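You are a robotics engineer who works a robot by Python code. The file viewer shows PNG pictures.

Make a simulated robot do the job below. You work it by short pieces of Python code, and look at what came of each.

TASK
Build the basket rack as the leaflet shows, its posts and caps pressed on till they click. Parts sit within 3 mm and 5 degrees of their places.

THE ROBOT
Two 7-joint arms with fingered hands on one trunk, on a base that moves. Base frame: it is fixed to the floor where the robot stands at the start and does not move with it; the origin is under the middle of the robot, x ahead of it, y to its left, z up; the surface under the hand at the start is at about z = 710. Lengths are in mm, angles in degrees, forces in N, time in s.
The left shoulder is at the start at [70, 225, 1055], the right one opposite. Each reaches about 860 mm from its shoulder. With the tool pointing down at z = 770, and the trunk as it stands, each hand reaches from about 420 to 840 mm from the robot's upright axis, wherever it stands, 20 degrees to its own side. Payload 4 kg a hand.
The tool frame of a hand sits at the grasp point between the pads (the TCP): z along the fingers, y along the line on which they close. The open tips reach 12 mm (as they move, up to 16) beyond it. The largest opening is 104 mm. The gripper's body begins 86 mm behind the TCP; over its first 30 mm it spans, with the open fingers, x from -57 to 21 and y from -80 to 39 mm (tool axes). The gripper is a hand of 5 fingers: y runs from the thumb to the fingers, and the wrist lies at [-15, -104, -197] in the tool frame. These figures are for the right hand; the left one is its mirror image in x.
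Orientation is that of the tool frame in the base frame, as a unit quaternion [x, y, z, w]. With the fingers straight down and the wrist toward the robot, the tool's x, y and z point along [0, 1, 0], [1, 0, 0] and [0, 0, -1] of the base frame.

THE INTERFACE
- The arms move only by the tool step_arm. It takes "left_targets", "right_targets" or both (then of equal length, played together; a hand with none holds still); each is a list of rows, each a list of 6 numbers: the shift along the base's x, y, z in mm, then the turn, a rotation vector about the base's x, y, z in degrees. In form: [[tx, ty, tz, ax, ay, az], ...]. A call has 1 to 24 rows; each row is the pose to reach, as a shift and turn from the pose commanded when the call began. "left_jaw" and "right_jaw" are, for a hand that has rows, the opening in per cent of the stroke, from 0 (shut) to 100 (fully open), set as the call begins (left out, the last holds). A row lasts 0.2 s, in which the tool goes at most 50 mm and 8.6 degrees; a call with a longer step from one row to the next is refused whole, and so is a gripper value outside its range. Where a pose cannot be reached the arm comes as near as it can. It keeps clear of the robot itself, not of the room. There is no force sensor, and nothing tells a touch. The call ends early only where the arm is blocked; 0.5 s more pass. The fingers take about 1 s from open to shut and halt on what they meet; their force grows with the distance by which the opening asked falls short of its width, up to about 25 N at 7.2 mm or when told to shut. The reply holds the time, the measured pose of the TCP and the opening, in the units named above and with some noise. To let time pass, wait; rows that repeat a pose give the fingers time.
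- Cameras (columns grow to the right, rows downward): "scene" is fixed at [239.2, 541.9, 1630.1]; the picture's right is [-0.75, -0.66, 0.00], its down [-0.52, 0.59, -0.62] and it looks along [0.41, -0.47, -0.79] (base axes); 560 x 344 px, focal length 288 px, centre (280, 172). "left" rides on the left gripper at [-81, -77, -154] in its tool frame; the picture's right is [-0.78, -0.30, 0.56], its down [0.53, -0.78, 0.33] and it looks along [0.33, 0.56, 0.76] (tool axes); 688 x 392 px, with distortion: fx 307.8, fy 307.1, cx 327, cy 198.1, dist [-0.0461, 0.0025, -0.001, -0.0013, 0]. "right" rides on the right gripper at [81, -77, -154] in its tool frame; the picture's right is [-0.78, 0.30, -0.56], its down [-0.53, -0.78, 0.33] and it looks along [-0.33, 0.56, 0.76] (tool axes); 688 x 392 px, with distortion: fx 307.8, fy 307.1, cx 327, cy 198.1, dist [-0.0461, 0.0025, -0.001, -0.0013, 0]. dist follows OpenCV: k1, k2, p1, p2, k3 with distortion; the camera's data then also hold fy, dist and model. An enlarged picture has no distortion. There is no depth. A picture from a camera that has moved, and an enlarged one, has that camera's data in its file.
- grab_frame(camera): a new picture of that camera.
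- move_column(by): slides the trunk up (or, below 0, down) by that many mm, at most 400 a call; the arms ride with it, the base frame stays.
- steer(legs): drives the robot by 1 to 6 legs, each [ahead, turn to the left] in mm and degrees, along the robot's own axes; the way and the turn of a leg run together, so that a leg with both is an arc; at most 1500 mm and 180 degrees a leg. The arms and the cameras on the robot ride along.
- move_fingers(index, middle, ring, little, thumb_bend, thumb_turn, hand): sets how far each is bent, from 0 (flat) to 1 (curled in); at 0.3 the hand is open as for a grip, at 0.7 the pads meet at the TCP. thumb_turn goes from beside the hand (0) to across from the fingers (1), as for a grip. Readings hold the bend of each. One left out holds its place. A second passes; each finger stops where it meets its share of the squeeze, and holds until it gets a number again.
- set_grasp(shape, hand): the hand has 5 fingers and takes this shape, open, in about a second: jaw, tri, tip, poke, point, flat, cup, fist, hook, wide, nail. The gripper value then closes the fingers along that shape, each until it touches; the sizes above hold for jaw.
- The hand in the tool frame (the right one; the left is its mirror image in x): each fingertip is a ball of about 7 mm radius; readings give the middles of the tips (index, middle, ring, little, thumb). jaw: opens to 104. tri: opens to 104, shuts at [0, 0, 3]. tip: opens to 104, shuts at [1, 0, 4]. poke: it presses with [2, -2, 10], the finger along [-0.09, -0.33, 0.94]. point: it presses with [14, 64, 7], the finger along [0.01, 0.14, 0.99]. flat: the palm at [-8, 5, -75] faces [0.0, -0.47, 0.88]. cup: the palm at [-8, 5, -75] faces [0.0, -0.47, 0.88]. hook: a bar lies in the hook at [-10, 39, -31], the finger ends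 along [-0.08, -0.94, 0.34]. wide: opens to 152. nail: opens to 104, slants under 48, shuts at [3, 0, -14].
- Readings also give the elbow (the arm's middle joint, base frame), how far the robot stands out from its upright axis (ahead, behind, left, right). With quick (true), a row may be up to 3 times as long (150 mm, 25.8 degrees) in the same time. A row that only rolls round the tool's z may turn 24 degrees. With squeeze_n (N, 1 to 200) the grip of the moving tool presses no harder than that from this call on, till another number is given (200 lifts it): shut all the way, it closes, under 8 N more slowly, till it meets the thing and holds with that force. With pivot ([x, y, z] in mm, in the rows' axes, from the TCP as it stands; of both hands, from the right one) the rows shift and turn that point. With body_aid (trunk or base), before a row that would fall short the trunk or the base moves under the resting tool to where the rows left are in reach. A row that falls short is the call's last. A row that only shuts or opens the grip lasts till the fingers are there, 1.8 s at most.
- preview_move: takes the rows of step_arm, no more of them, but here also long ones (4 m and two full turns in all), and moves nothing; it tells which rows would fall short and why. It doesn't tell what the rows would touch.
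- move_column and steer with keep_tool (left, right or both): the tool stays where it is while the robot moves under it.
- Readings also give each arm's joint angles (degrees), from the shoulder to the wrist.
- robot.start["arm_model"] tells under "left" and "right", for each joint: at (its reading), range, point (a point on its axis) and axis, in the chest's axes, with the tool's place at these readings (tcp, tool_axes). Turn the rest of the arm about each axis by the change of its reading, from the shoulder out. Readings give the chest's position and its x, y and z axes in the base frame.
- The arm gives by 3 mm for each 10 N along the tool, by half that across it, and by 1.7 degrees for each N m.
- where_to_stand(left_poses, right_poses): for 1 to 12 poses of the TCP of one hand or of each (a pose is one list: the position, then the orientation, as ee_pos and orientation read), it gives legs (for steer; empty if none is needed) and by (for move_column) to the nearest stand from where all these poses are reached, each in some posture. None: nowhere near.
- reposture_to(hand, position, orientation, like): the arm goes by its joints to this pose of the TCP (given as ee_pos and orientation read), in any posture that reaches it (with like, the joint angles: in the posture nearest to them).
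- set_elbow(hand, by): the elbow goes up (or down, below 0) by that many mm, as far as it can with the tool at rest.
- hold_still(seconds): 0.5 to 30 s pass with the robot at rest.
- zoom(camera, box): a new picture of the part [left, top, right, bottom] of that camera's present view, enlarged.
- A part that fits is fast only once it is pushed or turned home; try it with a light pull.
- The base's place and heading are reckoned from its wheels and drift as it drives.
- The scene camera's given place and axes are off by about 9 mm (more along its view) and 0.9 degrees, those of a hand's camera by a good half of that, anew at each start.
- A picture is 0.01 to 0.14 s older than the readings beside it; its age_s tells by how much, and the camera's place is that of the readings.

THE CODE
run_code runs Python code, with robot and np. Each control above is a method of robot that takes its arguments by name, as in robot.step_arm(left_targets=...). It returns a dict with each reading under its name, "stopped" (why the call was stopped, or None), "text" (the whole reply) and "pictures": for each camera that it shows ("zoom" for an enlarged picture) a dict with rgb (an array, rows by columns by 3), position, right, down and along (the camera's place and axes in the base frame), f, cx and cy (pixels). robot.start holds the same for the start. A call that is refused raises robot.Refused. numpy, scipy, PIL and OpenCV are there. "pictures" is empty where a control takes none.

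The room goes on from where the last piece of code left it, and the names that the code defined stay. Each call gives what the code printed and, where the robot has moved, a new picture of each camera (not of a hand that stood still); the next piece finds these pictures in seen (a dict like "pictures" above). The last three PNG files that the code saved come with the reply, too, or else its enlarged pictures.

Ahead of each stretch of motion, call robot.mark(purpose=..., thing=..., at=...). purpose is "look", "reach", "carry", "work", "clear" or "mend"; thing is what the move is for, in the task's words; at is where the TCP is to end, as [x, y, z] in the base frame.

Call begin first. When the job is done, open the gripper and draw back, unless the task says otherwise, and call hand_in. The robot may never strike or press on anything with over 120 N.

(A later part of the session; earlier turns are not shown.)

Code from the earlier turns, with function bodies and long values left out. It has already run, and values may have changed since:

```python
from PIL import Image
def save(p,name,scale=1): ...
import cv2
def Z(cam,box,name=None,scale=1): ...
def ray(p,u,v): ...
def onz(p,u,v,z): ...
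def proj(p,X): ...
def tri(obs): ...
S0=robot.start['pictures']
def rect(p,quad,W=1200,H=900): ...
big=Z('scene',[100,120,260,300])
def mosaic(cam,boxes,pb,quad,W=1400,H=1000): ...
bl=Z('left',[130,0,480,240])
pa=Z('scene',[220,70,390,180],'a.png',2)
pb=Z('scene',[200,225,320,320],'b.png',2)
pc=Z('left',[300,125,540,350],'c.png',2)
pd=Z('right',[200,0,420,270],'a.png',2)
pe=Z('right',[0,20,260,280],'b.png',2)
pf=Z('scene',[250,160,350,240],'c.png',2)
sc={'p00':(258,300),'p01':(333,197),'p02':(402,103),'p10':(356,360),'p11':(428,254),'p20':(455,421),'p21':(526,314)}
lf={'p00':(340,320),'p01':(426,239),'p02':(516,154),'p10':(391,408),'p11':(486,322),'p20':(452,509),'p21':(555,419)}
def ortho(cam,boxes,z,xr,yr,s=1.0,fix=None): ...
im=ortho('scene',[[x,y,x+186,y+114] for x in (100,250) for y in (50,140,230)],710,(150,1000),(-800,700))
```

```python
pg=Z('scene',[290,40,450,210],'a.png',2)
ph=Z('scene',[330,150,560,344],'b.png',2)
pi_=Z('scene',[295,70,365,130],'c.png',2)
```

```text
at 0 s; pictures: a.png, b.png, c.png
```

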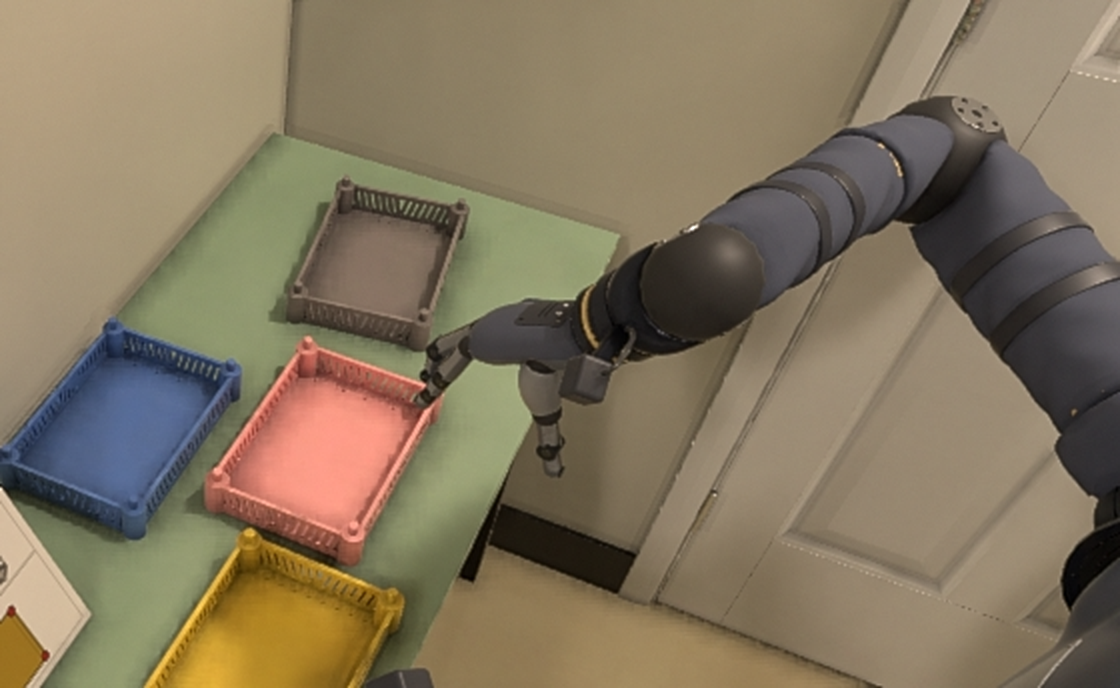

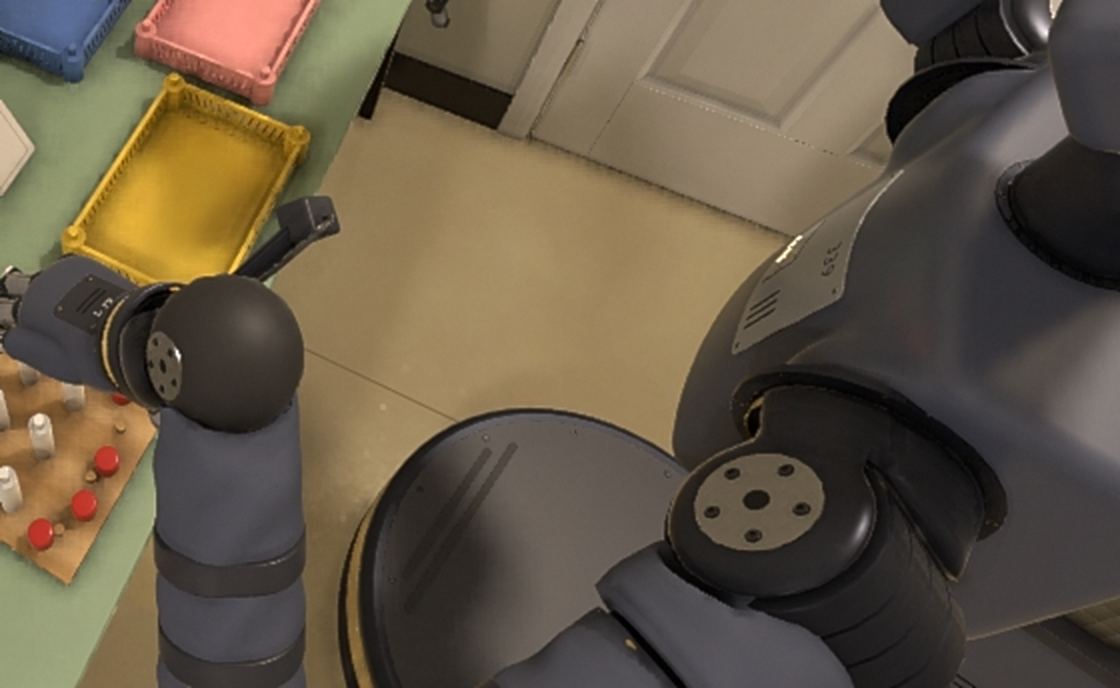

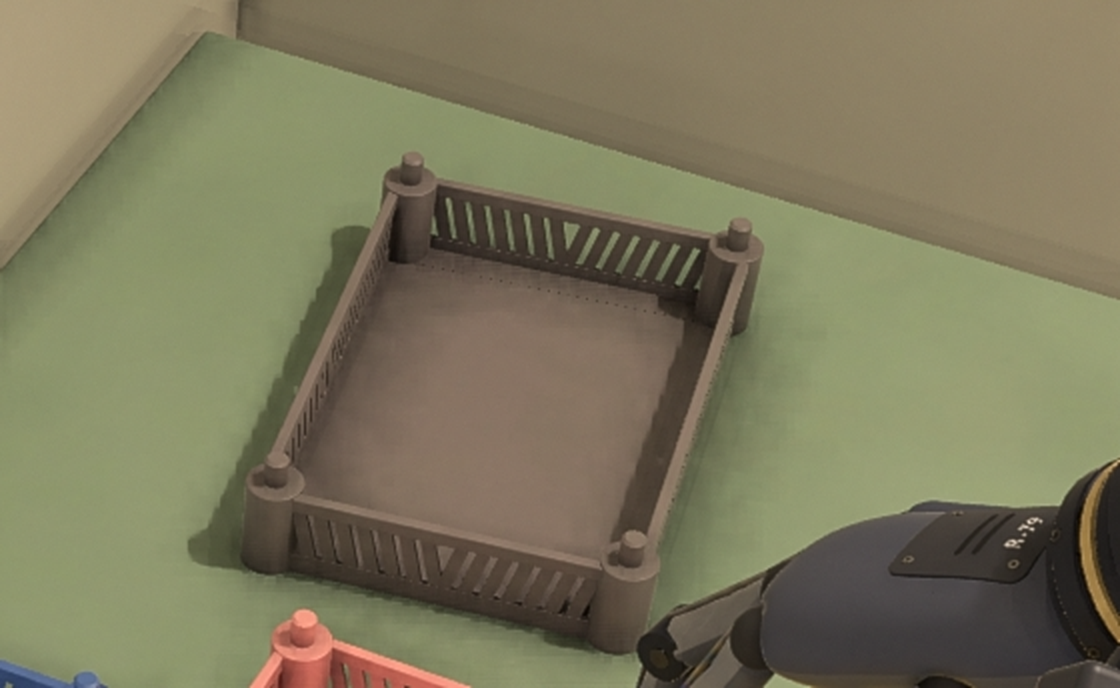

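```python
from scipy.optimize import least_squares
from scipy.spatial.transform import Rotation as Rot
def meta(p): return {a:b for a,b in p.items() if a!='rgb'}
def fixp(p,c):
    R=np.c_[p['right'],p['down'],p['along']]
    U,_,Vt=np.linalg.svd(R);R=U@Vt
    q=dict(p);q['position']=np.array(p['position'])+R@c[:3]
    R2=R@Rot.from_rotvec(np.radians(c[3:6])).as_matrix()
    q['right'],q['down'],q['along']=R2.T
    return q
# corner order: 0 near-left,1 near-right,2 far-right,3 far-left
O=[]
def add(cam,p,key,u,v,s=2): O.append((cam,meta(p),key,(u+0.5)/s-0.5,(v+0.5)/s-0.5))
for k,uv in {('g',0):(633,540),('g',1):(741,225),('g',2):(413,159),('g',3):(276,461)}.items(): add('scene',pi_,k,*uv)
for k,uv in {('b',0):(307,583),('b',1):(458,373),('b',2):(275,309),('b',3):(112,507),('p',0):(647,625),('p',2):(576,339),('p',3):(437,543),('y',2):(486,637)}.items(): add('scene',pa,k,*uv)
for k,uv in {('y',1):(807,229),('y',2):(503,101),('y',3):(257,474),('p',0):(724,85),('b',0):(254,29)}.items(): add('scene',pf,k,*uv)
for k,uv in {('b',0):(486,194),('b',1):(823,376),('b',2):(833,209),('b',3):(541,17),('p',0):(535,600),('p',3):(593,341),('y',1):(361,704),('y',2):(458,393)}.items(): add('right',pd,k,*uv)
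for k,uv in {('y',3):(216,77),('y',2):(843,355),('y',1):(744,662)}.items(): add('right',pe,k,*uv)
add('left',pc,('y',0),1188,213)
add('left',S0['left'],('y',3),464,119,1)
for k in sc: add('scene',pb,('post',int(k[1]),int(k[2])),*sc[k])
lf.update({'p03':(612,64),'p12':(587,235),'p13':(691,139),'p22':(667,324),'p23':(783,226)})
for k in lf: add('left',pc,('post',int(k[1]),int(k[2])),*lf[k])
for i,(a,b) in enumerate([((529,541),(556,628)),((617,483),(661,613)),((665,392),(747,539))]):
    add('scene',pb,('cap',i),*a);add('left',pc,('cap',i),*b)
add('left',pc,('cap',3),843,388)
# table-level points
add('scene',pf,('t',0),165,271);add('right',pd,('t',0),227,154);add('left',bl,('t',0),600,99,1)
add('left',pc,('t',1),231,390);add('scene',pb,('t',1),3,483)
add('left',pc,('bd',0),692,65);add('right',pe,('bd',0),152,18)
add('left',pc,('bd',1),593,747);add('scene',pb,('bd',1),586,648)
add('left',pc,('bd',2),1067,397);add('scene',pb,('bd',3),194,391)
# fingertips (centres)
names=['L','W','zp','zpost','zcap','zt','zb','px','py','pth','pd1','pd2']
x0=dict(L=230,W=150,zp=765,zpost=805,zcap=740,zt=712,zb=720,px=585,py=430,pth=13,pd1=50,pd2=50)
for b,c in dict(g=(790,-450,22),b=(850,-55,13),p=(675,-170,13),y=(550,85,13)).items():
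    for n,v in zip('xyt',c): x0[b+'_'+n]=v
for i,c in enumerate([(445,420),(433,381),(442,342),(470,280)]): x0[f'cap{i}x'],x0[f'cap{i}y']=c
for i,c in enumerate([(725,135),(635,550)]): x0[f't{i}x'],x0[f't{i}y']=c
for i,c in enumerate([(640,250),(405,432),(445,230),(600,460)]): x0[f'bd{i}x'],x0[f'bd{i}y']=c
for cam in ('scene','left','right'):
    for i in range(6): x0[cam+str(i)]=0
def corners(x,y,t,L,W):
    t=np.radians(t);v=np.array([np.cos(t),np.sin(t)]);u=np.array([np.sin(t),-np.cos(t)])
    return np.array([[x,y]+a*L/2*u+b*W/2*v for a,b in ((-1,-1),(1,-1),(1,1),(-1,1))])
def pt(d,k):
    if k[0] in 'gbpy' and len(k[0])==1: return np.r_[corners(d[k[0]+'_x'],d[k[0]+'_y'],d[k[0]+'_t'],d['L'],d['W'])[k[1]],d['zp']]
    if k[0]=='post':
        t=np.radians(d['pth']);v=np.array([np.cos(t),np.sin(t)]);u=np.array([np.sin(t),-np.cos(t)])
        return np.r_[np.array([d['px'],d['py']])-k[1]*d['pd1']*v+k[2]*d['pd2']*u,d['zpost']]
    return np.array([d[f'{k[0]}{k[1]}x'],d[f'{k[0]}{k[1]}y'],d[{'cap':'zcap','t':'zt','bd':'zb'}[k[0]]]])
keys=list(x0)
def res(x):
    d=dict(zip(keys,x));r=[]
    C={cam:np.array([d[cam+str(i)] for i in range(6)]) for cam in ('scene','left','right')}
    for cam,p,k,u,v in O:
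        r+=list((proj(fixp(p,C[cam]),pt(d,k))[0]-[u,v])/0.7)
    r+=list(C['scene']/[5,5,8,.55,.55,.55])+list(C['left']/[3,3,4,.35,.35,.35])+list(C['right']/[3,3,4,.35,.35,.35])
    r.append((d['zt']-711)/4)
    return np.array(r)
s=least_squares(res,[x0[k] for k in keys],loss='soft_l1')
D=dict(zip(keys,s.x));print({k:round(v,1) for k,v in D.items()})
rr=res(s.x)[:2*len(O)].reshape(-1,2)*0.7
print([(o[0],o[2],r.round(1)) for o,r in zip(O,rr) if abs(r).max()>1])
CAL={cam:np.array([D[cam+str(i)] for i in range(6)]) for cam in ('scene','left','right')}
q=fixp(pg,CAL['scene'])
th=np.radians(13);U=np.array([np.sin(th),-np.cos(th),0]);V=np.array([np.cos(th),np.sin(th),0])
for n,uv,z in [('tab far right',(274,132),710),('tab near right',(617,235),710),('front edge',(425,640),710),('floor wall',(492,545),0),('floor wall2',(617,594),0),('door',(900,660),0),('leg',(470,582),0)]:
    X=onz(q,uv[0]/2,uv[1]/2,z);print(n,X,X@U,X@V)
for b in 'gbpy':
    c=np.array([pt(D,(b,i)) for i in range(4)]);print(b,c[:,:2].tolist(),c@U,c@V)
```

```text
{'L': np.float64(218.4), 'W': np.float64(147.3), 'zp': np.float64(757.3), 'zpost': np.float64(791.2), 'zcap': np.float64(730.1), 'zt': np.float64(713.7), 'zb': np.float64(711.2), 'px': np.float64(588.5), 'py': np.float64(442.5), 'pth': np.float64(11.3), 'pd1': np.float64(48.5), 'pd2': np.float64(50.2), 'g_x': np.float64(836.7), 'g_y': np.float64(-446.5), 'g_t': np.float64(22.4), 'b_x': np.float64(880.5), 'b_y': np.float64(-43.0), 'b_t': np.float64(14.5), 'p_x': np.float64(698.1), 'p_y': np.float64(-161.2), 'p_t': np.float64(14.0), 'y_x': np.float64(572.6), 'y_y': np.float64(90.1), 'y_t': np.float64(13.2), 'cap0x': np.float64(454.4), 'cap0y': np.float64(427.2), 'cap1x': np.float64(443.2), 'cap1y': np.float64(386.6), 'cap2x': np.float64(453.4), 'cap2y':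 np.float64(345.9), 'cap3x': np.float64(485.3), 'cap3y': np.float64(290.1), 't0x': np.float64(740.8), 't0y': np.float64(147.7), 't1x': np.float64(640.8), 't1y': np.float64(556.7), 'bd0x': np.float64(652.3), 'bd0y': np.float64(269.7), 'bd1x': np.float64(413.4), 'bd1y': np.float64(438.6), 'bd2x': np.float64(453.8), 'bd2y': np.float64(231.8), 'bd3x': np.float64(611.6), 'bd3y': np.float64(477.7), 'scene0': np.float64(-10.5), 'scene1': np.float64(0.7), 'scene2': np.float64(-3.1), 'scene3': np.float64(0.1), 'scene4': np.float64(-0.5), 'scene5': np.float64(-0.4), 'left0': np.float64(3.3), 'left1': np.float64(1.7), 'left2': np.float64(-0.6), 'left3': np.float64(-0.0), 'left4': np.float64(-0.0), 'left5': np.float64(-0.4), 'right0': np.float64(0.6), 'right1': np.float64(-0.7), 'right2': np.float64(1.2), 'right3': np.float64(-0.3), 'right4': np.float64(0.1), 'right5': np.float64(0.4)}
[('left', ('y', 3), array([-1. , -1.1]))]
tab far right [1123.68 -595.86  710.  ] 833.3629852801076 960.836736901602
tab near right [ 653.69 -706.33  710.  ] 835.2730670730635 478.0499378810053
front edge [485.65 -40.53 710.  ] 148.7400747153504 464.0831961029736
floor wall [ 696.68 -740.33    0.  ] 878.0759804105746 512.2849694392545
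floor wall2 [ 478.16 -792.      0.  ] 879.2656639111605 287.7449330014181
door [  64.43 -981.51    0.  ] 970.8480339526434 -158.01788383787735
leg [ 680.83 -646.13    0.  ] 782.7227488815001 518.0284704795097
g [[727.0039678699288, -373.6009517203539], [810.192276759479, -575.529522438159], [946.4195671056398, -519.4081035214668], [863.2312582160896, -317.47953280366175]] [527.57 743.03 718.99 503.53] [624.33 659.96 805.32 769.69]
b [[781.7614259859041, 44.16257823801014], [836.5748253523869, -167.2397246300742], [979.1933898788687, -130.26090165413603], [924.3799905123859, 81.14140121394828]] [132.83 351.14 347.19 128.88] [771.66 777.51 924.79 918.94]
p [[600.1845188617493, -73.09838115188177], [653.0125631181826, -285.0055309795341], [795.9717130957325, -249.3660902715709], [743.1436688392993, -37.45894044391852]] [206.24 424.6  422.03 203.67] [568.36 572.16 719.48 715.67]
y [[475.96489763946545, 179.6203950355455], [525.766469965201, -33.018373306267705], [669.219192533281, 0.579315365507231], [619.4176202075454, 213.21808370732046]] [-67.95 150.44 149.98 -68.41] [504.17 504.86 652.2  651.51]
at 0 s; pictures: none, as the robot has not moved
```

```python
import time
AM=robot.start['arm_model']
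def FK(h,q):
    m=AM[h];R=np.eye(3);t=np.zeros(3);pts=[]
    for i in range(7):
        p=np.array(m['point'][i]);a=np.array(m['axis'][i]);a=a/np.linalg.norm(a)
        pts.append(R@p+t)
        Ri=Rot.from_rotvec(a*np.radians(q[i]-m['at'][i])).as_matrix()
        t=t+R@(p-Ri@p);R=R@Ri
    return R@np.array(m['tcp'])+t,R@np.array(m['tool_axes']).T,np.array(pts)
def Rdown(yaw,tilt=0,roll=0):
    # tool z down, tool y heading yaw; tilt>0: fingers point forward
    R0=np.array([[0,1,0],[1,0,0],[0,0,-1.]])
    return Rot.from_euler('z',yaw,degrees=True).as_matrix()@Rot.from_euler('y',-tilt,degrees=True).as_matrix()@Rot.from_euler('x',roll,degrees=True).as_matrix()@R0
def IK(h,P,R,q0,w=0.02):
    rg=np.array(AM[h]['range'])
    def f(q):
        p,r,_=FK(h,q)
        return np.r_[p-P,200*Rot.from_matrix(r@R.T).as_rotvec(),w*(q-q0)]
    s=least_squares(f,np.clip(q0,rg[:,0]+3,rg[:,1]-3),bounds=(rg[:,0]+2,rg[:,1]-2))
    return s.x,np.linalg.norm(s.fun[:6])
def tochest(P,R,st,zc):
    Rz=Rot.from_euler('z',-st[2],degrees=True).as_matrix()
    return Rz@(np.array(P)-[st[0],st[1],zc]),Rz@R
def fromchest(p,st,zc):
    return np.array(p)@Rot.from_euler('z',st[2],degrees=True).as_matrix().T+[st[0],st[1],zc]
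def UV(u,v,z=0): return u*U+v*V+np.array([0,0,z])
def uv(P): return np.array([np.array(P)@U,np.array(P)@V,np.array(P)[...,2]]).T
G=[pt(D,('g',i)) for i in range(4)]
def test(u,v,hd,zc=1080):
    b=UV(u,v);st=(b[0],b[1],13-hd);print('stand',u,v,hd,np.round(st))
    q0=np.array(AM['left']['at'])
    L=[('post%d%d'%k,np.r_[pt(D,('post',)+k)[:2],770],13+45) for k in ((0,0),(2,0),(0,3),(2,3))]+[('cap',np.array([485,290,725]),13+60)]
    L+=[('g%d'%i,np.r_[G[i][:2],z],13-50) for z in (810,1040) for i in range(4)]
    for n,P,yaw in L:
        p,R=tochest(P,Rdown(yaw),st,zc if P[2]<1000 else zc+130);q,e=IK('left',p,R,q0)
        el=fromchest(FK('left',q)[2][3],st,zc if P[2]<1000 else zc+130)
        print(n,round(e,1),q.round(),'elbow uvz',uv(el).round())
test(330,250,30);test(330,220,35)
```

```text
stand 330 250 30 [ 318. -265.  -17.]
post00 0.0 [  13.  123. -105.   97.  126.   16.   33.] elbow uvz [ -99.  529. 1240.]
post20 0.1 [  60.  145. -121.  103.   43.  -10.   81.] elbow uvz [-121.  325. 1201.]
post03 0.0 [  81.  143. -113.  127.   36.  -52.   84.] elbow uvz [-141.  314. 1110.]
post23 0.1 [  49.  145. -121.  134.   -1.  -33.  132.] elbow uvz [-107.  350. 1245.]
cap 0.1 [  63.  145. -132.  130.    5.  -42.  129.] elbow uvz [-124.  317. 1189.]
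g0 0.0 [  38.   19.  -54.  129.   20. -103.   47.] elbow uvz [190. 646. 837.]
g1 0.0 [ 55.  -8. -58.  78.  19. -86.  43.] elbow uvz [362. 626. 903.]
g2 0.0 [ 61.  -2. -49.  62.  26. -74.  26.] elbow uvz [341. 662. 930.]
g3 0.0 [ 40.  29. -40. 113.  33. -88.  29.] elbow uvz [142. 671. 863.]
g0 0.0 [  58.   18.  -53.  130.   40. -113.   57.] elbow uvz [ 231.  706. 1050.]
g1 0.0 [ 66. -10. -55.  80.  27. -95.  43.] elbow uvz [ 383.  646. 1091.]
g2 0.0 [ 70.  -3. -47.  64.  32. -83.  26.] elbow uvz [ 354.  680. 1112.]
g3 0.0 [  53.   28.  -37.  114.   43. -100.   32.] elbow uvz [ 171.  708. 1043.]
stand 330 220 35 [ 289. -272.  -22.]
post00 0.0 [  93.  145. -109.   92.   62.  -42.   42.] elbow uvz [-130.  312. 1061.]
post20 0.1 [  59.  145. -124.   99.   47.   -7.   81.] elbow uvz [-112.  334. 1203.]
post03 0.0 [  82.  145. -113.  123.   39.  -50.   82.] elbow uvz [-130.  312. 1110.]
post23 0.1 [  47.  145. -122.  130.   -2.  -30.  137.] elbow uvz [ -94.  361. 1251.]
cap 0.1 [  61.  145. -132.  126.    7.  -40.  133.] elbow uvz [-114.  329. 1197.]
g0 0.0 [  36.   26.  -47.  130.   23. -101.   46.] elbow uvz [183. 636. 842.]
g1 0.0 [ 55.  -1. -54.  81.  20. -86.  41.] elbow uvz [363. 619. 899.]
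g2 0.0 [ 60.   4. -45.  63.  28. -73.  24.] elbow uvz [345. 653. 928.]
g3 0.0 [ 37.  35. -34. 112.  36. -86.  28.] elbow uvz [140. 658. 871.]
g0 0.0 [  53.   25.  -45.  131.   40. -113.   53.] elbow uvz [ 229.  686. 1040.]
g1 0.0 [ 66.  -2. -51.  82.  27. -95.  42.] elbow uvz [ 384.  639. 1086.]
g2 0.0 [ 70.   4. -44.  65.  33. -83.  24.] elbow uvz [ 358.  670. 1109.]
g3 0.0 [ 51.  34. -32. 114.  45. -98.  30.] elbow uvz [ 170.  693. 1047.]
at 0 s; pictures: none, as the robot has not moved
```

```python
def IKe(h,P,R,q0,ez):
    # IK with a wished elbow height (chest frame), keeps off the limits
    rg=np.array(AM[h]['range']);mid=rg.mean(1);hw=(rg[:,1]-rg[:,0])/2
    def f(q):
        p,r,pts=FK(h,q)
        return np.r_[p-P,200*Rot.from_matrix(r@R.T).as_rotvec(),0.01*(pts[3][2]-ez),0.1*np.maximum(0,abs(q-mid)-hw+25)]
    s=least_squares(f,np.clip(q0,rg[:,0]+3,rg[:,1]-3),bounds=(rg[:,0]+1,rg[:,1]-1),xtol=1e-4,ftol=1e-4)
    return s.x,np.linalg.norm(s.fun[:6]),np.min(hw-abs(s.x-mid))
def test(u,v,hd,zc=1060,yp=45,yr=-45,verb=True,GG=G):
    b=UV(u,v);st=(b[0],b[1],13-hd)
    q0=np.array([50,60,-60,110,40,-80,40.]);ms=[]
    L=[('post%d%d'%k,np.r_[pt(D,('post',)+k)[:2],770],13+yp) for k in ((0,0),(2,0),(0,3),(2,3))]+[('cap',np.array([485,290,725]),13+yp)]
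    L+=[('g%d'%i,np.r_[GG[i][:2],z],13+yr) for z in (810,1040) for i in range(4)]
    for n,P,yaw in L:
        z_=zc if P[2]<1000 else zc+150
        p,R=tochest(P,Rdown(yaw),st,z_);q,e,m=IKe('left',p,R,q0,-60)
        el=fromchest(FK('left',q)[2][3],st,z_);ms.append(m if e<1 else -e)
        if verb: print(n,round(e,1),round(m),q.round(),'elbow uvz',uv(el).round())
    print('stand',u,v,hd,np.round(st),np.round(ms))
for u,v,hd in [(330,280,15),(350,250,15),(380,230,10),(400,200,15),(400,250,5),(420,220,5),(360,220,22),(300,280,20)]: test(u,v,hd,verb=False)
test(380,230,12)
```

```text
stand 330 280 15 [ 347. -259.   -2.] [18.  6. 12.  3.  9. 24. -6.  3. 39. 22. -6.  3. 31.]
stand 350 250 15 [ 322. -285.   -2.] [23. 10. 18.  8. 12. 23.  4.  6. 41. 22.  4.  6. 34.]
stand 380 230 10 [ 310. -319.    3.] [28. 20. 25. 15. 17. 24.  4.  3. 45. 24.  4.  3. 37.]
stand 400 200 15 [ 285. -345.   -2.] [30. 19. 28. 15. 15. 21. 15. 14. 44. 21. 14. 14. 38.]
stand 400 250 5 [ 334. -334.    8.] [25. 24. 24. 17. 19. 22.  1.  1. 44. 22.  1.  1. 37.]
stand 420 220 5 [ 309. -360.    8.] [24. 29. 24. 23. 22. 23.  5.  3. 46. 23.  5.  3. 39.]
stand 360 220 22 [ 295. -301.   -9.] [19.  8. 18.  5. 13. 19. 16. 19. 38. 18. 16. 19. 35.]
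stand 300 280 20 [ 340. -229.   -7.] [12.  8.  7. -9.  5. 26. -4.  4. 39. 22. -4.  4. 30.]
post00 0.0 30 [ 113.  117. -116.   89.   57.  -54.   40.] elbow uvz [-146.  293. 1000.]
post20 0.0 18 [  94.  129. -107.   99.   62.  -45.   39.] elbow uvz [-127.  211. 1041.]
post03 0.0 26 [ 111.  118. -120.  118.   42.  -68.   68.] elbow uvz [-144.  281. 1000.]
post23 0.0 15 [  87.  132. -109.  129.   41.  -55.   72.] elbow uvz [-120.  194. 1065.]
cap 0.0 15 [  77.  132. -116.  124.   30.  -41.   83.] elbow uvz [-119.  198. 1099.]
g0 0.0 23 [ 79.  19. -90. 121.  44. -79.  72.] elbow uvz [ 152.  669. 1000.]
g1 0.1 6 [ 80. -17. -89.  70.  49. -69.  59.] elbow uvz [ 349.  621. 1007.]
g2 0.1 7 [ 82. -16. -87.  43.  63. -56.  32.] elbow uvz [ 347.  624. 1020.]
g3 0.0 43 [ 78.  26. -85. 101.  54. -65.  46.] elbow uvz [ 111.  664. 1000.]
g0 0.0 22 [ 80.  17. -75. 122.  53. -91.  66.] elbow uvz [ 164.  671. 1159.]
g1 0.1 6 [ 88. -17. -82.  70.  55. -75.  56.] elbow uvz [ 351.  624. 1200.]
g2 0.1 7 [ 89. -16. -81.  44.  65. -63.  30.] elbow uvz [ 347.  627. 1208.]
g3 0.0 37 [ 77.  24. -70. 101.  58. -78.  40.] elbow uvz [ 124.  666. 1150.]
stand 380 230 12 [ 310. -319.    1.] [30. 18. 26. 15. 15. 23.  6.  7. 43. 22.  6.  7. 37.]
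at 0 s; pictures: none, as the robot has not moved
```

```python
def testR(u,v,hd,zc=1060,yp=45,yr=-45,verb=True,GG=G):
    b=UV(u,v);st=(b[0],b[1],13-hd)
    q0=np.array([80,60,-80,110,-130,80,-120.]);ms=[]
    L=[('post%d%d'%k,np.r_[pt(D,('post',)+k)[:2],770],13+yp) for k in ((0,0),(2,0),(0,3),(2,3))]+[('cap',np.array([454,427,725]),13+yp)]
    L+=[('g%d'%i,np.r_[GG[i][:2],z],13+yr) for z in (810,1040) for i in range(4)]
    for n,P,yaw in L:
        z_=zc if P[2]<1000 else zc+150
        p,R=tochest(P,Rdown(yaw),st,z_);q,e,m=IKe('right',p,R,q0,-60)
        el=fromchest(FK('right',q)[2][3],st,z_);ms.append(m if e<1 else -e)
        if verb: print(n,round(e,1),round(m),q.round(),'elbow uvz',uv(el).round())
    print('stand',u,v,hd,np.round(st),np.round(ms))
for u,v,hd in [(40,200,-15),(40,170,-20),(60,200,-20),(20,200,-15),(40,170,-25),(80,170,-25),(0,200,-10),(60,130,-25)]: testR(u,v,hd,verb=False)
testR(50,170,-22)
```

```text
stand 40 200 -15 [204.   6.  28.] [15. 12. 29. 24.  7. 16. 24. 25. 25. 15. 21. 25. 25.]
stand 40 170 -20 [175.  -1.  33.] [22. 19. 29. 24. 14. 19. 23. 25. 25. 19. 20. 21. 25.]
stand 60 200 -20 [208. -13.  33.] [18. 15. 28. 24.  9. 12. 22. 25. 25. 11. 22. 24. 24.]
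stand 20 200 -15 [199.  26.  28.] [19. 15. 28. 23. 10. 19. 22. 23. 25. 18. 18. 20. 25.]
stand 40 170 -25 [175.  -1.  38.] [30. 26. 28. 22. 20. 13. 21. 22. 27. 13. 17. 19. 25.]
stand 80 170 -25 [184. -40.  38.] [22. 19. 29. 24. 14. 13. 20. 25. 25. 12. 21. 24. 24.]
stand 0 200 -10 [195.  45.  23.] [16. 13. 30. 24.  8. 23. 20. 19. 30. 22. 17. 16. 26.]
stand 60 130 -25 [140. -29.  38.] [26. 24. 32. 25. 19. 20. 24. 25. 25. 21. 21. 20. 25.]
post00 0.0 23 [  79.    0.  -92.   72. -130.   62. -122.] elbow uvz [ 95. 613. 999.]
post20 0.0 20 [  79.   -3.  -94.   85. -136.   72. -107.] elbow uvz [ 79. 604. 994.]
post03 0.0 29 [  79.   27.  -93.  105. -135.   66. -115.] elbow uvz [ 243.  644. 1000.]
post23 0.0 24 [  81.   21.  -99.  118. -140.   76.  -98.] elbow uvz [ 210.  645. 1007.]
cap 0.0 15 [  76.   -8. -100.   83. -140.   70. -100.] elbow uvz [ 55. 586. 979.]
g0 0.0 18 [  97.  129. -104.  126. -134.   72. -108.] elbow uvz [ 553.  243. 1031.]
g1 0.0 24 [ 105.  122. -102.   79. -116.   56. -148.] elbow uvz [ 559.  289. 1016.]
g2 0.0 25 [ 116.   96. -122.   55. -109.   51. -144.] elbow uvz [ 542.  434. 1044.]
g3 0.0 25 [ 119.  104. -122.  104. -133.   76. -105.] elbow uvz [ 552.  396. 1020.]
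g0 0.0 17 [ 107.  128.  -92.  127. -125.   89. -119.] elbow uvz [ 552.  254. 1154.]
g1 0.0 20 [  98.  120.  -87.   80. -113.   66. -152.] elbow uvz [ 562.  292. 1190.]
g2 0.0 21 [ 129.   96. -116.   56. -118.   66. -151.] elbow uvz [ 542.  435. 1192.]
g3 0.0 24 [ 135.  104. -120.  105. -131.   91. -115.] elbow uvz [ 548.  405. 1158.]
stand 50 170 -22 [177. -10.  35.] [23. 20. 29. 24. 15. 18. 24. 25. 25. 17. 20. 21. 24.]
at 0 s; pictures: none, as the robot has not moved
```

```python
q=fixp(big,CAL['scene'])
for n,px,u0 in (('top left',(138,213),pt(D,('t',1))@U),('top right',(335,15),pt(D,('t',0))@U)):
    o,d=ray(q,*px);X=o+d*(u0-o@U)/(d@U);print(n,uv(X))
def sim(legs,s=(0,0,0),n=6):
    x,y,h=s;out=[]
    for a,t in legs:
        for i in range(n*10):
            h+=t/n/20;x+=a/n/10*np.cos(np.radians(h));y+=a/n/10*np.sin(np.radians(h));h+=t/n/20
            if i%10==9: out.append((x,y,h))
    return out
legs=[[60,-20],[108,56]]
for st in sim(legs):
    print(np.round(st),uv([st[0],st[1],0])[:2].round(),'L tip',uv(fromchest([523,357,0],st,969)).round(),'R tip',uv(fromchest([576,-88,0],st,944)).round())
```

```text
top left [-398.32  933.17  942.35]
top right [ 22.71 908.95 977.05]
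[10. -0. -3.] [ 3. 10.] L tip [-193.  612.  969.] R tip [249. 538. 944.]
[20. -1. -7.] [ 6. 19.] L tip [-155.  632.  969.] R tip [282. 532. 944.]
[ 30.  -3. -10.] [ 9. 28.] L tip [-115.  649.  969.] R tip [315. 524. 944.]
[ 40.  -5. -13.] [13. 38.] L tip [-75. 665. 969.] R tip [348. 515. 944.]
[ 49.  -7. -17.] [18. 46.] L tip [-33. 678. 969.] R tip [380. 503. 944.]
[ 59. -10. -20.] [23. 55.] L tip [  9. 688. 969.] R tip [411. 490. 944.]
[ 76. -15. -11.] [32. 71.] L tip [-85. 693. 969.] R tip [344. 563. 944.]
[ 94. -17.  -1.] [38. 88.] L tip [-179.  683.  969.] R tip [266. 624. 944.]
[112. -16.   8.] [ 41. 106.] L tip [-269.  658.  969.] R tip [179. 672. 944.]
[130. -12.  17.] [ 41. 123.] L tip [-355.  618.  969.] R tip [ 85. 704. 944.]
[146.  -5.  27.] [ 38. 141.] L tip [-432.  565.  969.] R tip [-13. 722. 944.]
[162.   4.  36.] [ 32. 158.] L tip [-501.  500.  969.] R tip [-112.  723.  944.]
at 0 s; pictures: none, as the robot has not moved
```

```python
def tiles(cam,nx,ny):
    W,H=(560,344) if cam=='scene' else (688,392)
    w=W/nx*1.15;h=H/ny*1.15
    return [Z(cam,[x,y,x+w,y+h]) for x in np.linspace(0,W-w,nx) for y in np.linspace(0,H-h,ny)]
T0={c:tiles(c,4,4) for c in ('left','right')}
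def show(r,ks=('right_ee_pos','right_orientation','right_gripper_width','right_joint angles','right_elbow','chest position','stopped')):
    global LAST
    LAST={**globals().get('LAST',{}),**{k:v for k,v in r.items() if k!='pictures'}}
    print({k:(np.round(r[k],3).tolist() if r.get(k) is not None and not isinstance(r[k],str) else r.get(k)) for k in ks})
robot.mark(purpose='reach',thing='posts',at=[615,210,944])
r=robot.steer(legs=[[60,-22],[106,58]])
print(r['text'])
r=robot.set_grasp(shape='tri',hand='right')
print(r['text']);show(r)
save(robot.grab_frame(camera='scene')['pictures']['scene'],'a.png')
```

```text
time_s: 4.2
left_ee_pos: [304.9, 553.7, 969.6]
left_orientation: [0.446, 0.895, 0.0, 0.0]
left_gripper_width: 103.7
left_shape: jaw
left_bend: [0.3, 0.3, 0.3, 0.3, 0.3, 0.97]
left_fingertips: [[-6.7, 58.3, 2.8], [10.5, 58.9, 3.7], [27.4, 60.5, -0.6], [43.5, 57.2, -19.3], [0.5, -59.5, 2.0]]
left_joint angles: [38.2, 64.3, -1.9, 125.0, 68.2, -103.9, 33.1]
left_elbow: [-12.6, 522.3, 954.2]
right_ee_pos: [616.0, 230.1, 943.6]
right_orientation: [0.446, 0.895, 0.001, 0.0]
right_gripper_width: 103.7
right_shape: jaw
right_bend: [0.3, 0.3, 0.3, 0.3, 0.3, 0.97]
right_fingertips: [[5.8, 58.3, 2.9], [-11.0, 58.7, 4.0], [-28.6, 58.2, -0.1], [-42.5, 56.6, -19.0], [0.3, -59.5, 1.5]]
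right_joint angles: [99.2, 36.7, -83.8, 119.1, -114.5, 91.3, -99.2]
right_elbow: [681.2, -120.8, 1101.0]
trunk travel left (down, up): [-550.0, 390.0]
robot x, y, heading: [163.5, -0.9, 37.0]
stands out: [577.0, 270.0, 602.0, 472.0]
chest position: [161.5, -1.0, 1054.9]
chest axes: [[0.7982, 0.6024, 0.0002], [-0.6024, 0.7982, 0.0003], [0.0001, -0.0004, 1.0]]
time_s: 5.1
left_ee_pos: [305.0, 554.0, 969.3]
left_orientation: [0.446, 0.895, 0.0, 0.0]
left_gripper_width: 103.7
left_shape: jaw
left_bend: [0.3, 0.3, 0.3, 0.3, 0.3, 0.97]
left_fingertips: [[-6.7, 58.3, 2.8], [10.5, 58.9, 3.7], [27.4, 60.5, -0.6], [43.5, 57.2, -19.3], [0.5, -59.5, 2.0]]
left_joint angles: [38.1, 64.3, -1.9, 125.1, 68.2, -103.9, 33.1]
left_elbow: [-12.7, 523.2, 956.8]
right_ee_pos: [616.1, 230.2, 943.4]
right_orientation: [0.447, 0.895, -0.001, 0.0]
right_gripper_width: 101.9
right_shape: tri
right_bend: [0.31, 0.3, 0.93, 0.93, 0.3, 0.97]
right_fingertips: [[8.8, 58.3, 2.9], [-8.5, 58.5, 4.2], [-24.6, -6.8, -52.4], [-37.6, -9.2, -57.3], [0.3, -59.5, 1.5]]
right_joint angles: [99.2, 36.7, -83.8, 119.1, -114.5, 91.3, -99.1]
right_elbow: [681.2, -120.8, 1101.0]
trunk travel left (down, up): [-550.0, 390.0]
robot x, y, heading: [163.5, -0.9, 37.0]
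stands out: [577.0, 270.0, 602.0, 472.0]
chest position: [161.4, -0.6, 1054.9]
chest axes: [[0.7986, 0.6019, -0.0001], [-0.6019, 0.7986, -0.0001], [0.0, 0.0001, 1.0]]
{'right_ee_pos': [616.1, 230.2, 943.4], 'right_orientation': [0.447, 0.895, -0.001, 0.0], 'right_gripper_width': 101.9, 'right_joint angles': [99.2, 36.7, -83.8, 119.1, -114.5, 91.3, -99.1], 'right_elbow': [681.2, -120.8, 1101.0], 'chest position': [161.4, -0.6, 1054.9], 'stopped': None}
at 5 s; pictures: scene, right, left, a.png
```

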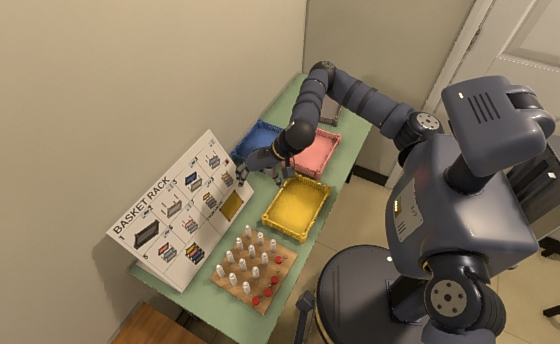

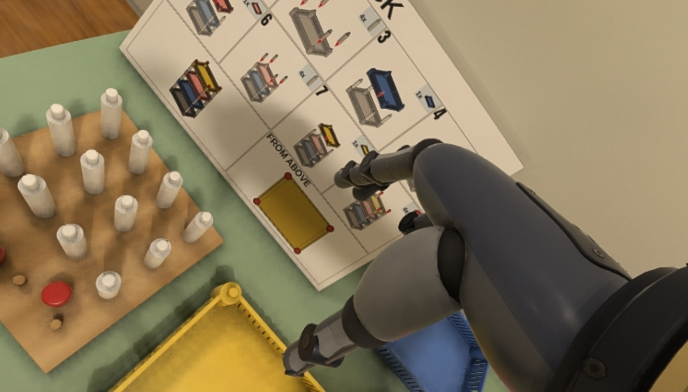

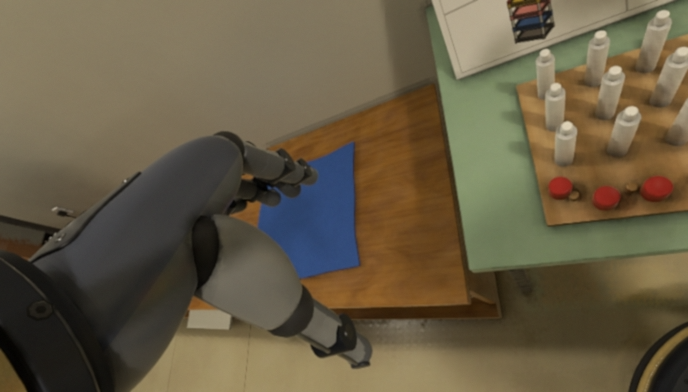

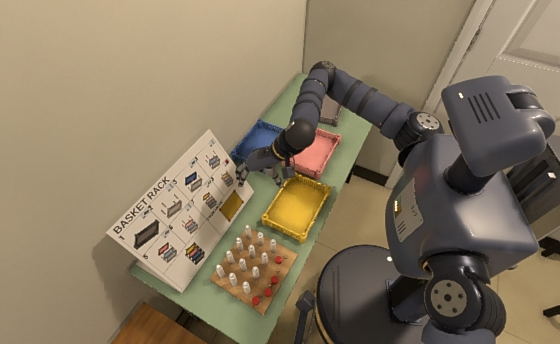

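```python
T1={c:tiles(c,4,4) for c in ('left','right')}
def ZP(cam,P,half=30,name=None,scale=1,full=None):
    # zoom about a 3D point; half = half height in source pixels
    f=full or robot.grab_frame(camera=cam)['pictures'][cam]
    u,v=proj(fixp(f,CAL[cam]),P)[0];H,W=f['rgb'].shape[:2];hw=half*W/H
    u=np.clip(u,hw,W-hw);v=np.clip(v,half,H-half)
    p=Z(cam,[round(u-hw),round(v-half),round(u+hw),round(v+half)],name,scale);p['cam']=cam
    return p
p1=ZP('right',np.r_[pt(D,('post',0,1))[:2],760],45,'a.png',2)
p2=ZP('left',np.r_[pt(D,('post',1,1))[:2],760],60,'b.png',2)
p3=ZP('right',pt(D,('y',3)),33,'c.png',2)
print(meta(p1),meta(p3))
```

```text
{'position': array([ 504.5,  249. , 1098.3]), 'right': array([ 0.7 , -0.44,  0.56]), 'down': array([-0.3 , -0.89, -0.33]), 'along': array([ 0.64,  0.07, -0.76]), 'f': 1276.1, 'cx': 1082.9, 'cy': 369.9, 'age_s': 0.021, 'cam': 'right'} {'position': array([ 504.5,  249. , 1098.3]), 'right': array([ 0.7 , -0.44,  0.56]), 'down': array([-0.3 , -0.89, -0.33]), 'along': array([ 0.64,  0.07, -0.76]), 'f': 1740.8, 'cx': 837.8, 'cy': -391.8, 'age_s': 0.021, 'cam': 'right'}
at 5 s; pictures: a.png, b.png, c.png
```

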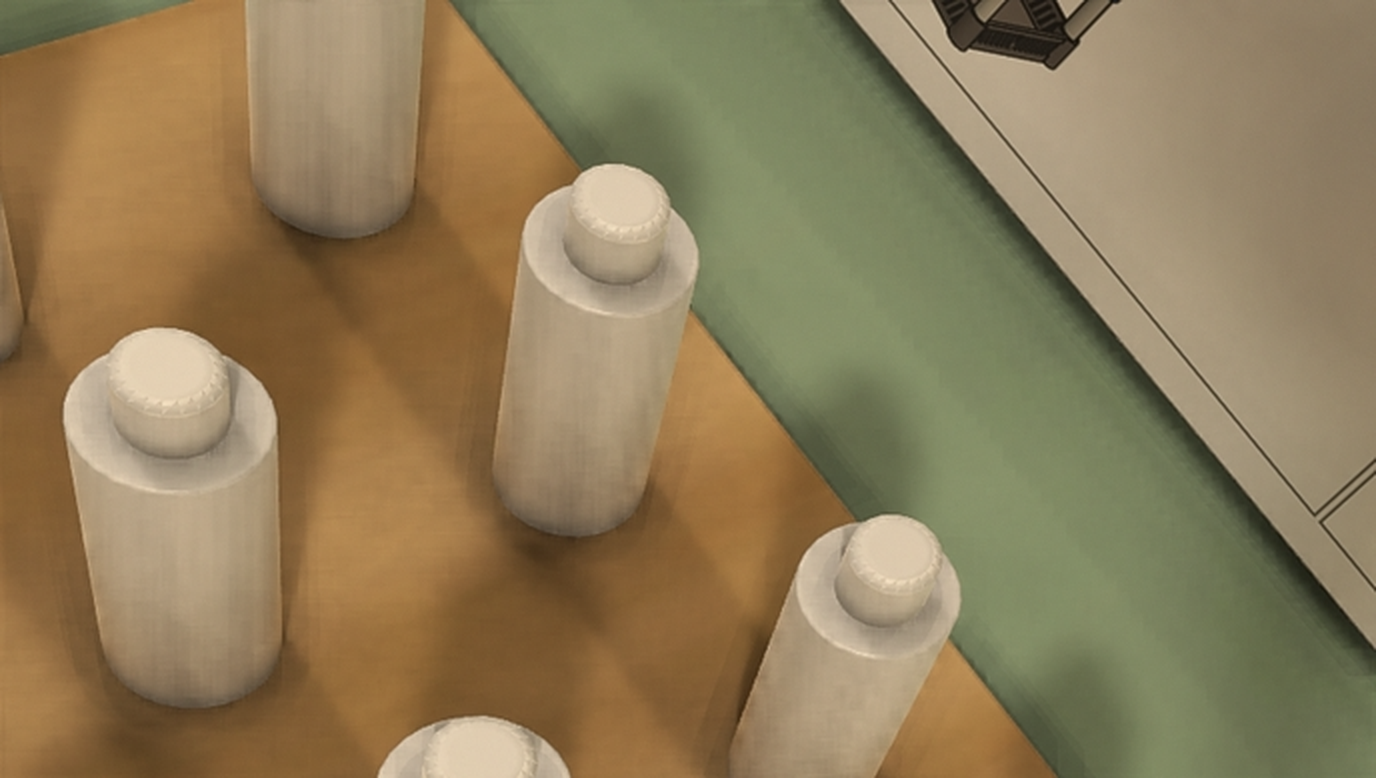

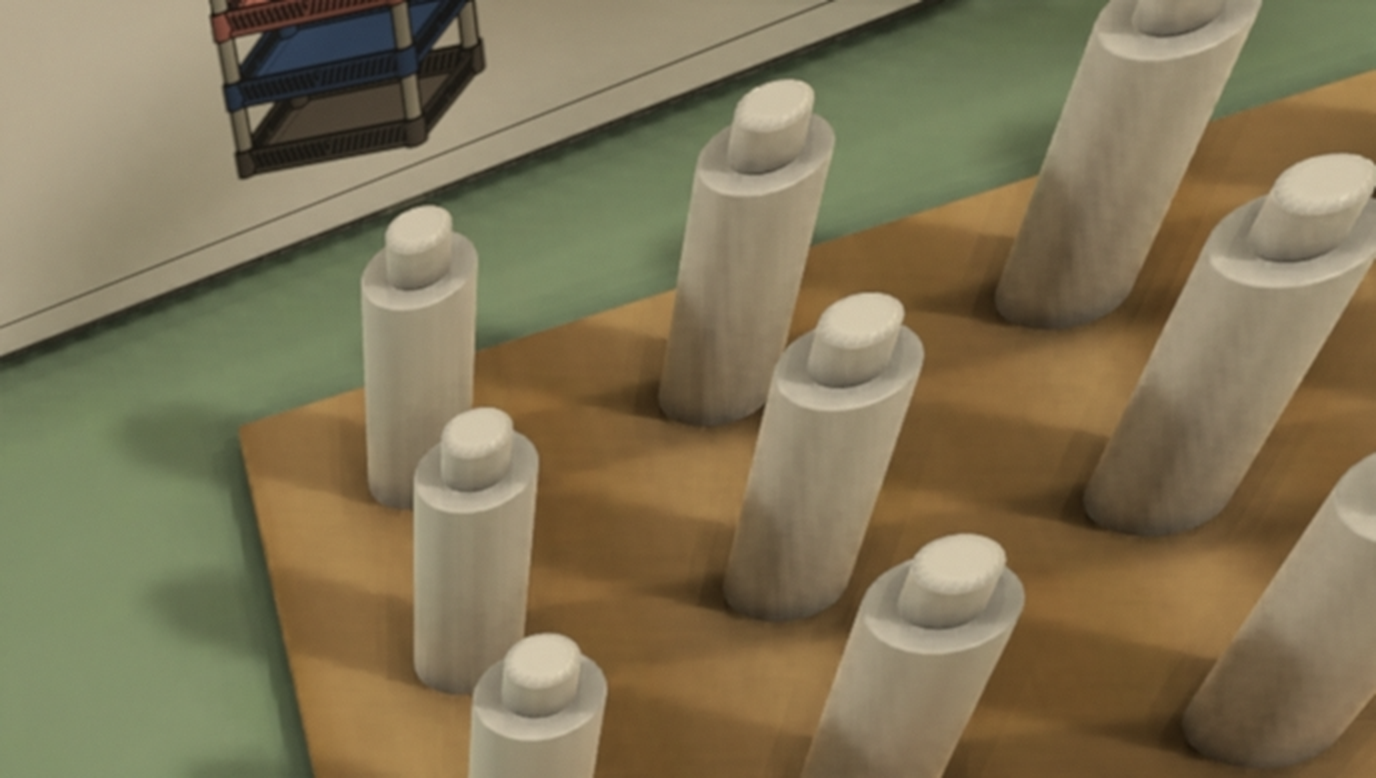

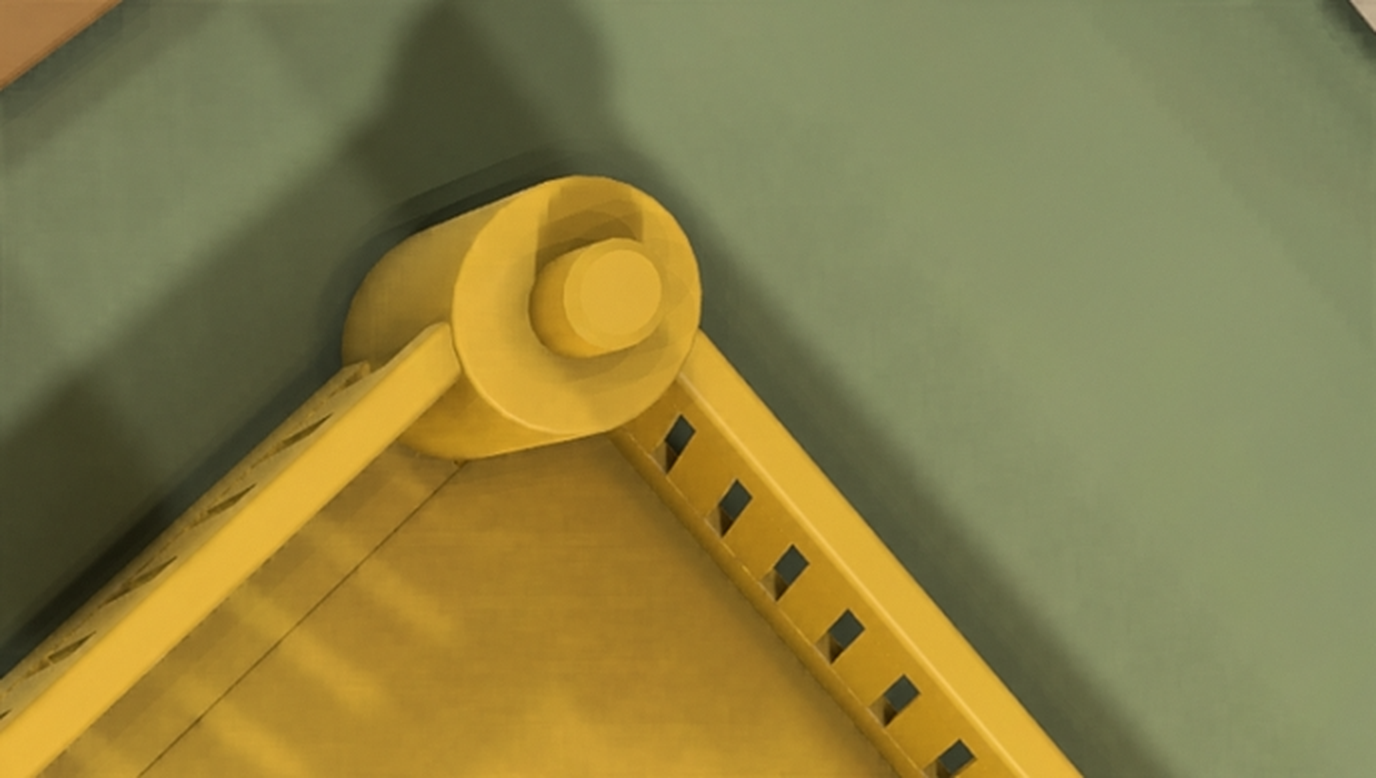

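```python
src=r'''
from scipy.ndimage import map_coordinates, gaussian_filter
def merge(tl,cam):
    f=np.mean([p['f'] for p in tl])
    x0=min(-p['cx']/p['f'] for p in tl);x1=max((p['rgb'].shape[1]-p['cx'])/p['f'] for p in tl)
    y0=min(-p['cy']/p['f'] for p in tl);y1=max((p['rgb'].shape[0]-p['cy'])/p['f'] for p in tl)
    W,H=int((x1-x0)*f),int((y1-y0)*f);cx,cy=-x0*f,-y0*f
    out=np.zeros((H,W,3),np.float32);w=np.zeros((H,W),np.float32)
    for p in tl:
        s=f/p['f'];M=np.float32([[s,0,cx-s*p['cx']],[0,s,cy-s*p['cy']]])
        h_,w_=p['rgb'].shape[:2]
        m=np.outer(np.minimum(np.arange(h_),np.arange(h_)[::-1]).clip(0,40),np.minimum(np.arange(w_),np.arange(w_)[::-1]).clip(0,40)).astype(np.float32)
        mm=cv2.warpAffine(m,M,(W,H))
        out+=cv2.warpAffine(p['rgb'].astype(np.float32),M,(W,H),flags=cv2.INTER_CUBIC)*mm[...,None];w+=mm
    q=meta(tl[0]);q.update(f=f,cx=cx,cy=cy,cam=cam,rgb=(out/np.maximum(w,1e-3)[...,None]).clip(0,255).astype(np.uint8))
    return q
def frame(a):
    a=np.array(a,float);a/=np.linalg.norm(a);e1=np.array([1.,0,0])-a*a[0];e1/=np.linalg.norm(e1)
    return e1,np.cross(a,e1),a
# a part: (base point, axis, [(r,z0,z1,use_top,use_bottom,use_side)])
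def contour(part,C,n=36):
    b,a,cy=part;e1,e2,a=frame(a);P=[];T=[]
    d=C-b;dx,dy=d@e1,d@e2;ph=np.arctan2(dy,dx);rho=np.hypot(dx,dy)
    for r,z0,z1,ut,ub,us in cy:
        al=np.arccos(min(r/rho,0.999))
        for use,z,t in ((ut,z1,ph+np.arange(n)*2*np.pi/n),(ub,z0,ph+np.linspace(-al,al,n//2))):
            if not use: continue
            if use==2: t=ph+np.linspace(al,2*np.pi-al,n//2)
            P.append(b+z*a+r*(np.outer(np.cos(t),e1)+np.outer(np.sin(t),e2)));T.append(np.outer(-np.sin(t),e1)+np.outer(np.cos(t),e2))
        if us:
            m=us
            for t in (ph-al,ph+al):
                P.append(b+np.outer(z0+(z1-z0)*(np.arange(m)+.5)/m,a)+r*(np.cos(t)*e1+np.sin(t)*e2));T.append(np.tile(a,(m,1)))
    return np.vstack(P),np.vstack(T)
def hidden(P,C,parts,shr=0.25):
    h=np.zeros(len(P),bool)
    for b,a,cy in parts:
        Rm=np.array(frame(a));p=(P-b)@Rm.T;d=(C-P)@Rm.T;d/=np.linalg.norm(d,axis=1)[:,None]
        for r,z0,z1,*_ in cy:
            r=r-shr;z0=z0+shr;z1=z1-shr
            A=d[:,0]**2+d[:,1]**2+1e-12;B=p[:,0]*d[:,0]+p[:,1]*d[:,1];Cc=p[:,0]**2+p[:,1]**2-r*r
            disc=B*B-A*Cc;s=np.sqrt(np.maximum(disc,0));t0=(-B-s)/A;t1=(-B+s)/A
            u0=(z0-p[:,2])/d[:,2];u1=(z1-p[:,2])/d[:,2]
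            lo=np.maximum(np.maximum(t0,np.minimum(u0,u1)),0);hi=np.minimum(t1,np.maximum(u0,u1))
            h|=(disc>0)&(hi>lo)
    return h
def prep(p):
    if 'g' not in p:
        lab=cv2.cvtColor(p['rgb'].astype(np.uint8),cv2.COLOR_RGB2LAB).astype(np.float32);lab[...,1:]*=2.0
        p['g']=cv2.GaussianBlur(lab,(0,0),0.9)
        p['dark']=cv2.erode((p['rgb'].max(2)>p.get('thr',0)).astype(np.uint8),np.ones((7,7),np.uint8))
    return p['g']
def findedges(p,q,P,T,rng_mm,gmin=1.5):
    g=prep(p);H,W=g.shape[:2]
    x=proj(q,P);t=proj(q,P+0.3*T)-x;t/=np.linalg.norm(t,axis=1)[:,None]+1e-9;nn=np.c_[-t[:,1],t[:,0]]
    sc=q['f']/np.mean((P-q['position'])@q['along']);Rg=max(rng_mm*sc,2.0)
    s=np.arange(-np.ceil(Rg)-1,np.ceil(Rg)+1.01,0.5);acc=0
    for o in (-1.5,0,1.5):
        xy=(x[:,None,:]+s[None,:,None]*nn[:,None,:]+o*t[:,None,:]).astype(np.float32)
        acc=acc+cv2.remap(g,xy[...,0],xy[...,1],cv2.INTER_LINEAR,borderMode=cv2.BORDER_REPLICATE)/3
    gr=np.linalg.norm(acc[:,2:]-acc[:,:-2],axis=2);s=s[1:-1]
    ismax=np.zeros_like(gr,bool);ismax[:,1:-1]=(gr[:,1:-1]>=gr[:,2:])&(gr[:,1:-1]>=gr[:,:-2])
    score=np.sqrt(gr)*ismax*np.exp(-0.5*(s/Rg)**2)
    i=score.argmax(1).clip(1,len(s)-2);k=np.arange(len(P))
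    a,b,c=gr[k,i-1],gr[k,i],gr[k,i+1];off=np.clip(0.5*(a-c)/(a-2*b+c-1e-9),-1,1)*0.5
    e=x+(s[i]+off)[:,None]*nn
    ok=(b>gmin)&ismax[k,i]&(x[:,0]>4)&(x[:,0]<W-5)&(x[:,1]>4)&(x[:,1]<H-5)&((P-q['position'])@q['along']>0)
    xi=e.round().astype(int);ok&=p['dark'][xi[:,1].clip(0,H-1),xi[:,0].clip(0,W-1)]>0
    return e,nn,ok,np.clip(b/8,0.3,1),sc
def fit(x0,model,views,camf,prior=None,rngs=(3,1.5,0.8,0.5),use=None,occ=None,verb=True,fs=0.15):
    # model(x,view)->{name:part}; camf(x,view)->camera
    x=np.array(x0,float)
    for rg in rngs:
        E=[]
        for vi,p in enumerate(views):
            q=camf(x,p);M=model(x,p)
            for k,part in M.items():
                if use and not use(p,k): continue
                P,T=contour(part,q['position'])
                e,nn,ok,w,sc=findedges(p,q,P,T,rg)
                if ok.sum()<5: continue
                ok&=~hidden(P,q['position'],list(M.values()))
                if occ: ok&=~occ(p,q,P)
                if ok.sum()>=5: E.append((vi,k,e[ok],nn[ok],ok,w[ok],sc))
        def f(x,raw=False):
            r=[];cache={}
            for vi,k,e,nn,ok,w,sc in E:
                if vi not in cache: cache[vi]=(camf(x,views[vi]),model(x,views[vi]))
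                q,M=cache[vi];P,_=contour(M[k],q['position'])
                d=((proj(q,P[ok])-e)*nn).sum(1)/sc
                r.append(d if raw else d*w)
            if raw: return r
            r=np.concatenate(r);c=max(fs,rg/4)
            r=np.sign(r)*np.sqrt(np.log1p((r/c)**2))*c/0.5
            return np.r_[r,prior(x)] if prior else r
        s=least_squares(f,x,method='lm',xtol=1e-5,ftol=1e-4,diff_step=None,max_nfev=12*(len(x)+1));x=s.x
    rr=f(x,True);al=np.concatenate(rr)
    if verb: print('n',len(al),'med|r| mm',round(float(np.median(abs(al))),3),'inl',round(float(np.mean(abs(al)<0.3)),2))
    global FITINFO;FITINFO=(E,rr,s)
    return x
def overlay(p,q,M,name=None,scale=2,crop=None,occ=None):
    im=cv2.resize(p['rgb'].astype(np.uint8),None,fx=scale,fy=scale,interpolation=cv2.INTER_CUBIC);pts=[]
    for k,part in M.items():
        P,T=contour(part,q['position']);v=~hidden(P,q['position'],list(M.values()))
        if occ: v&=~occ(p,q,P)
        for a in proj(q,P[v]):
            if abs(a).max()<5000: cv2.circle(im,(int(round((a[0]+.5)*scale-.5)),int(round((a[1]+.5)*scale-.5))),1,(255,0,255),-1);pts.append(a)
    if crop:
        pts=np.array(pts)*scale;lo=np.maximum(pts.min(0)-crop,0).astype(int);hi=(pts.max(0)+crop).astype(int);im=im[lo[1]:hi[1],lo[0]:hi[0]]
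    if name: Image.fromarray(im).save(name)
    return im
'''
exec(src)
VR0=merge(T0['right'],'right');VL0=merge(T0['left'],'left');VR1=merge(T1['right'],'right');VL1=merge(T1['left'],'left')
VS=merge([Z('scene',[x,y,x+93,y+57]) for x in (205,) for y in (218,262)],'scene')
DM=dict(rp=10,hp=70,rg=5.7,hg=10,ch=1.0)
def postcyl(d): return [(d['rp'],0,d['hp'],1,1,14),(d['rg'],d['hp'],d['hp']+d['hg']-d['ch'],2,1,2)]
PK=[(i,j) for i in range(3) for j in range(4)]
M={k:(np.r_[pt(D,('post',)+k)[:2],712],[0,0,1],postcyl(DM)) for k in PK}
overlay(VR1,fixp(VR1,CAL['right']),M,'a.png',1,30);overlay(VL1,fixp(VL1,CAL['left']),M,'b.png',1,30);overlay(VS,fixp(VS,CAL['scene']),M,'c.png',2,30)
```

```text
at 5 s; pictures: a.png, b.png, c.png
```

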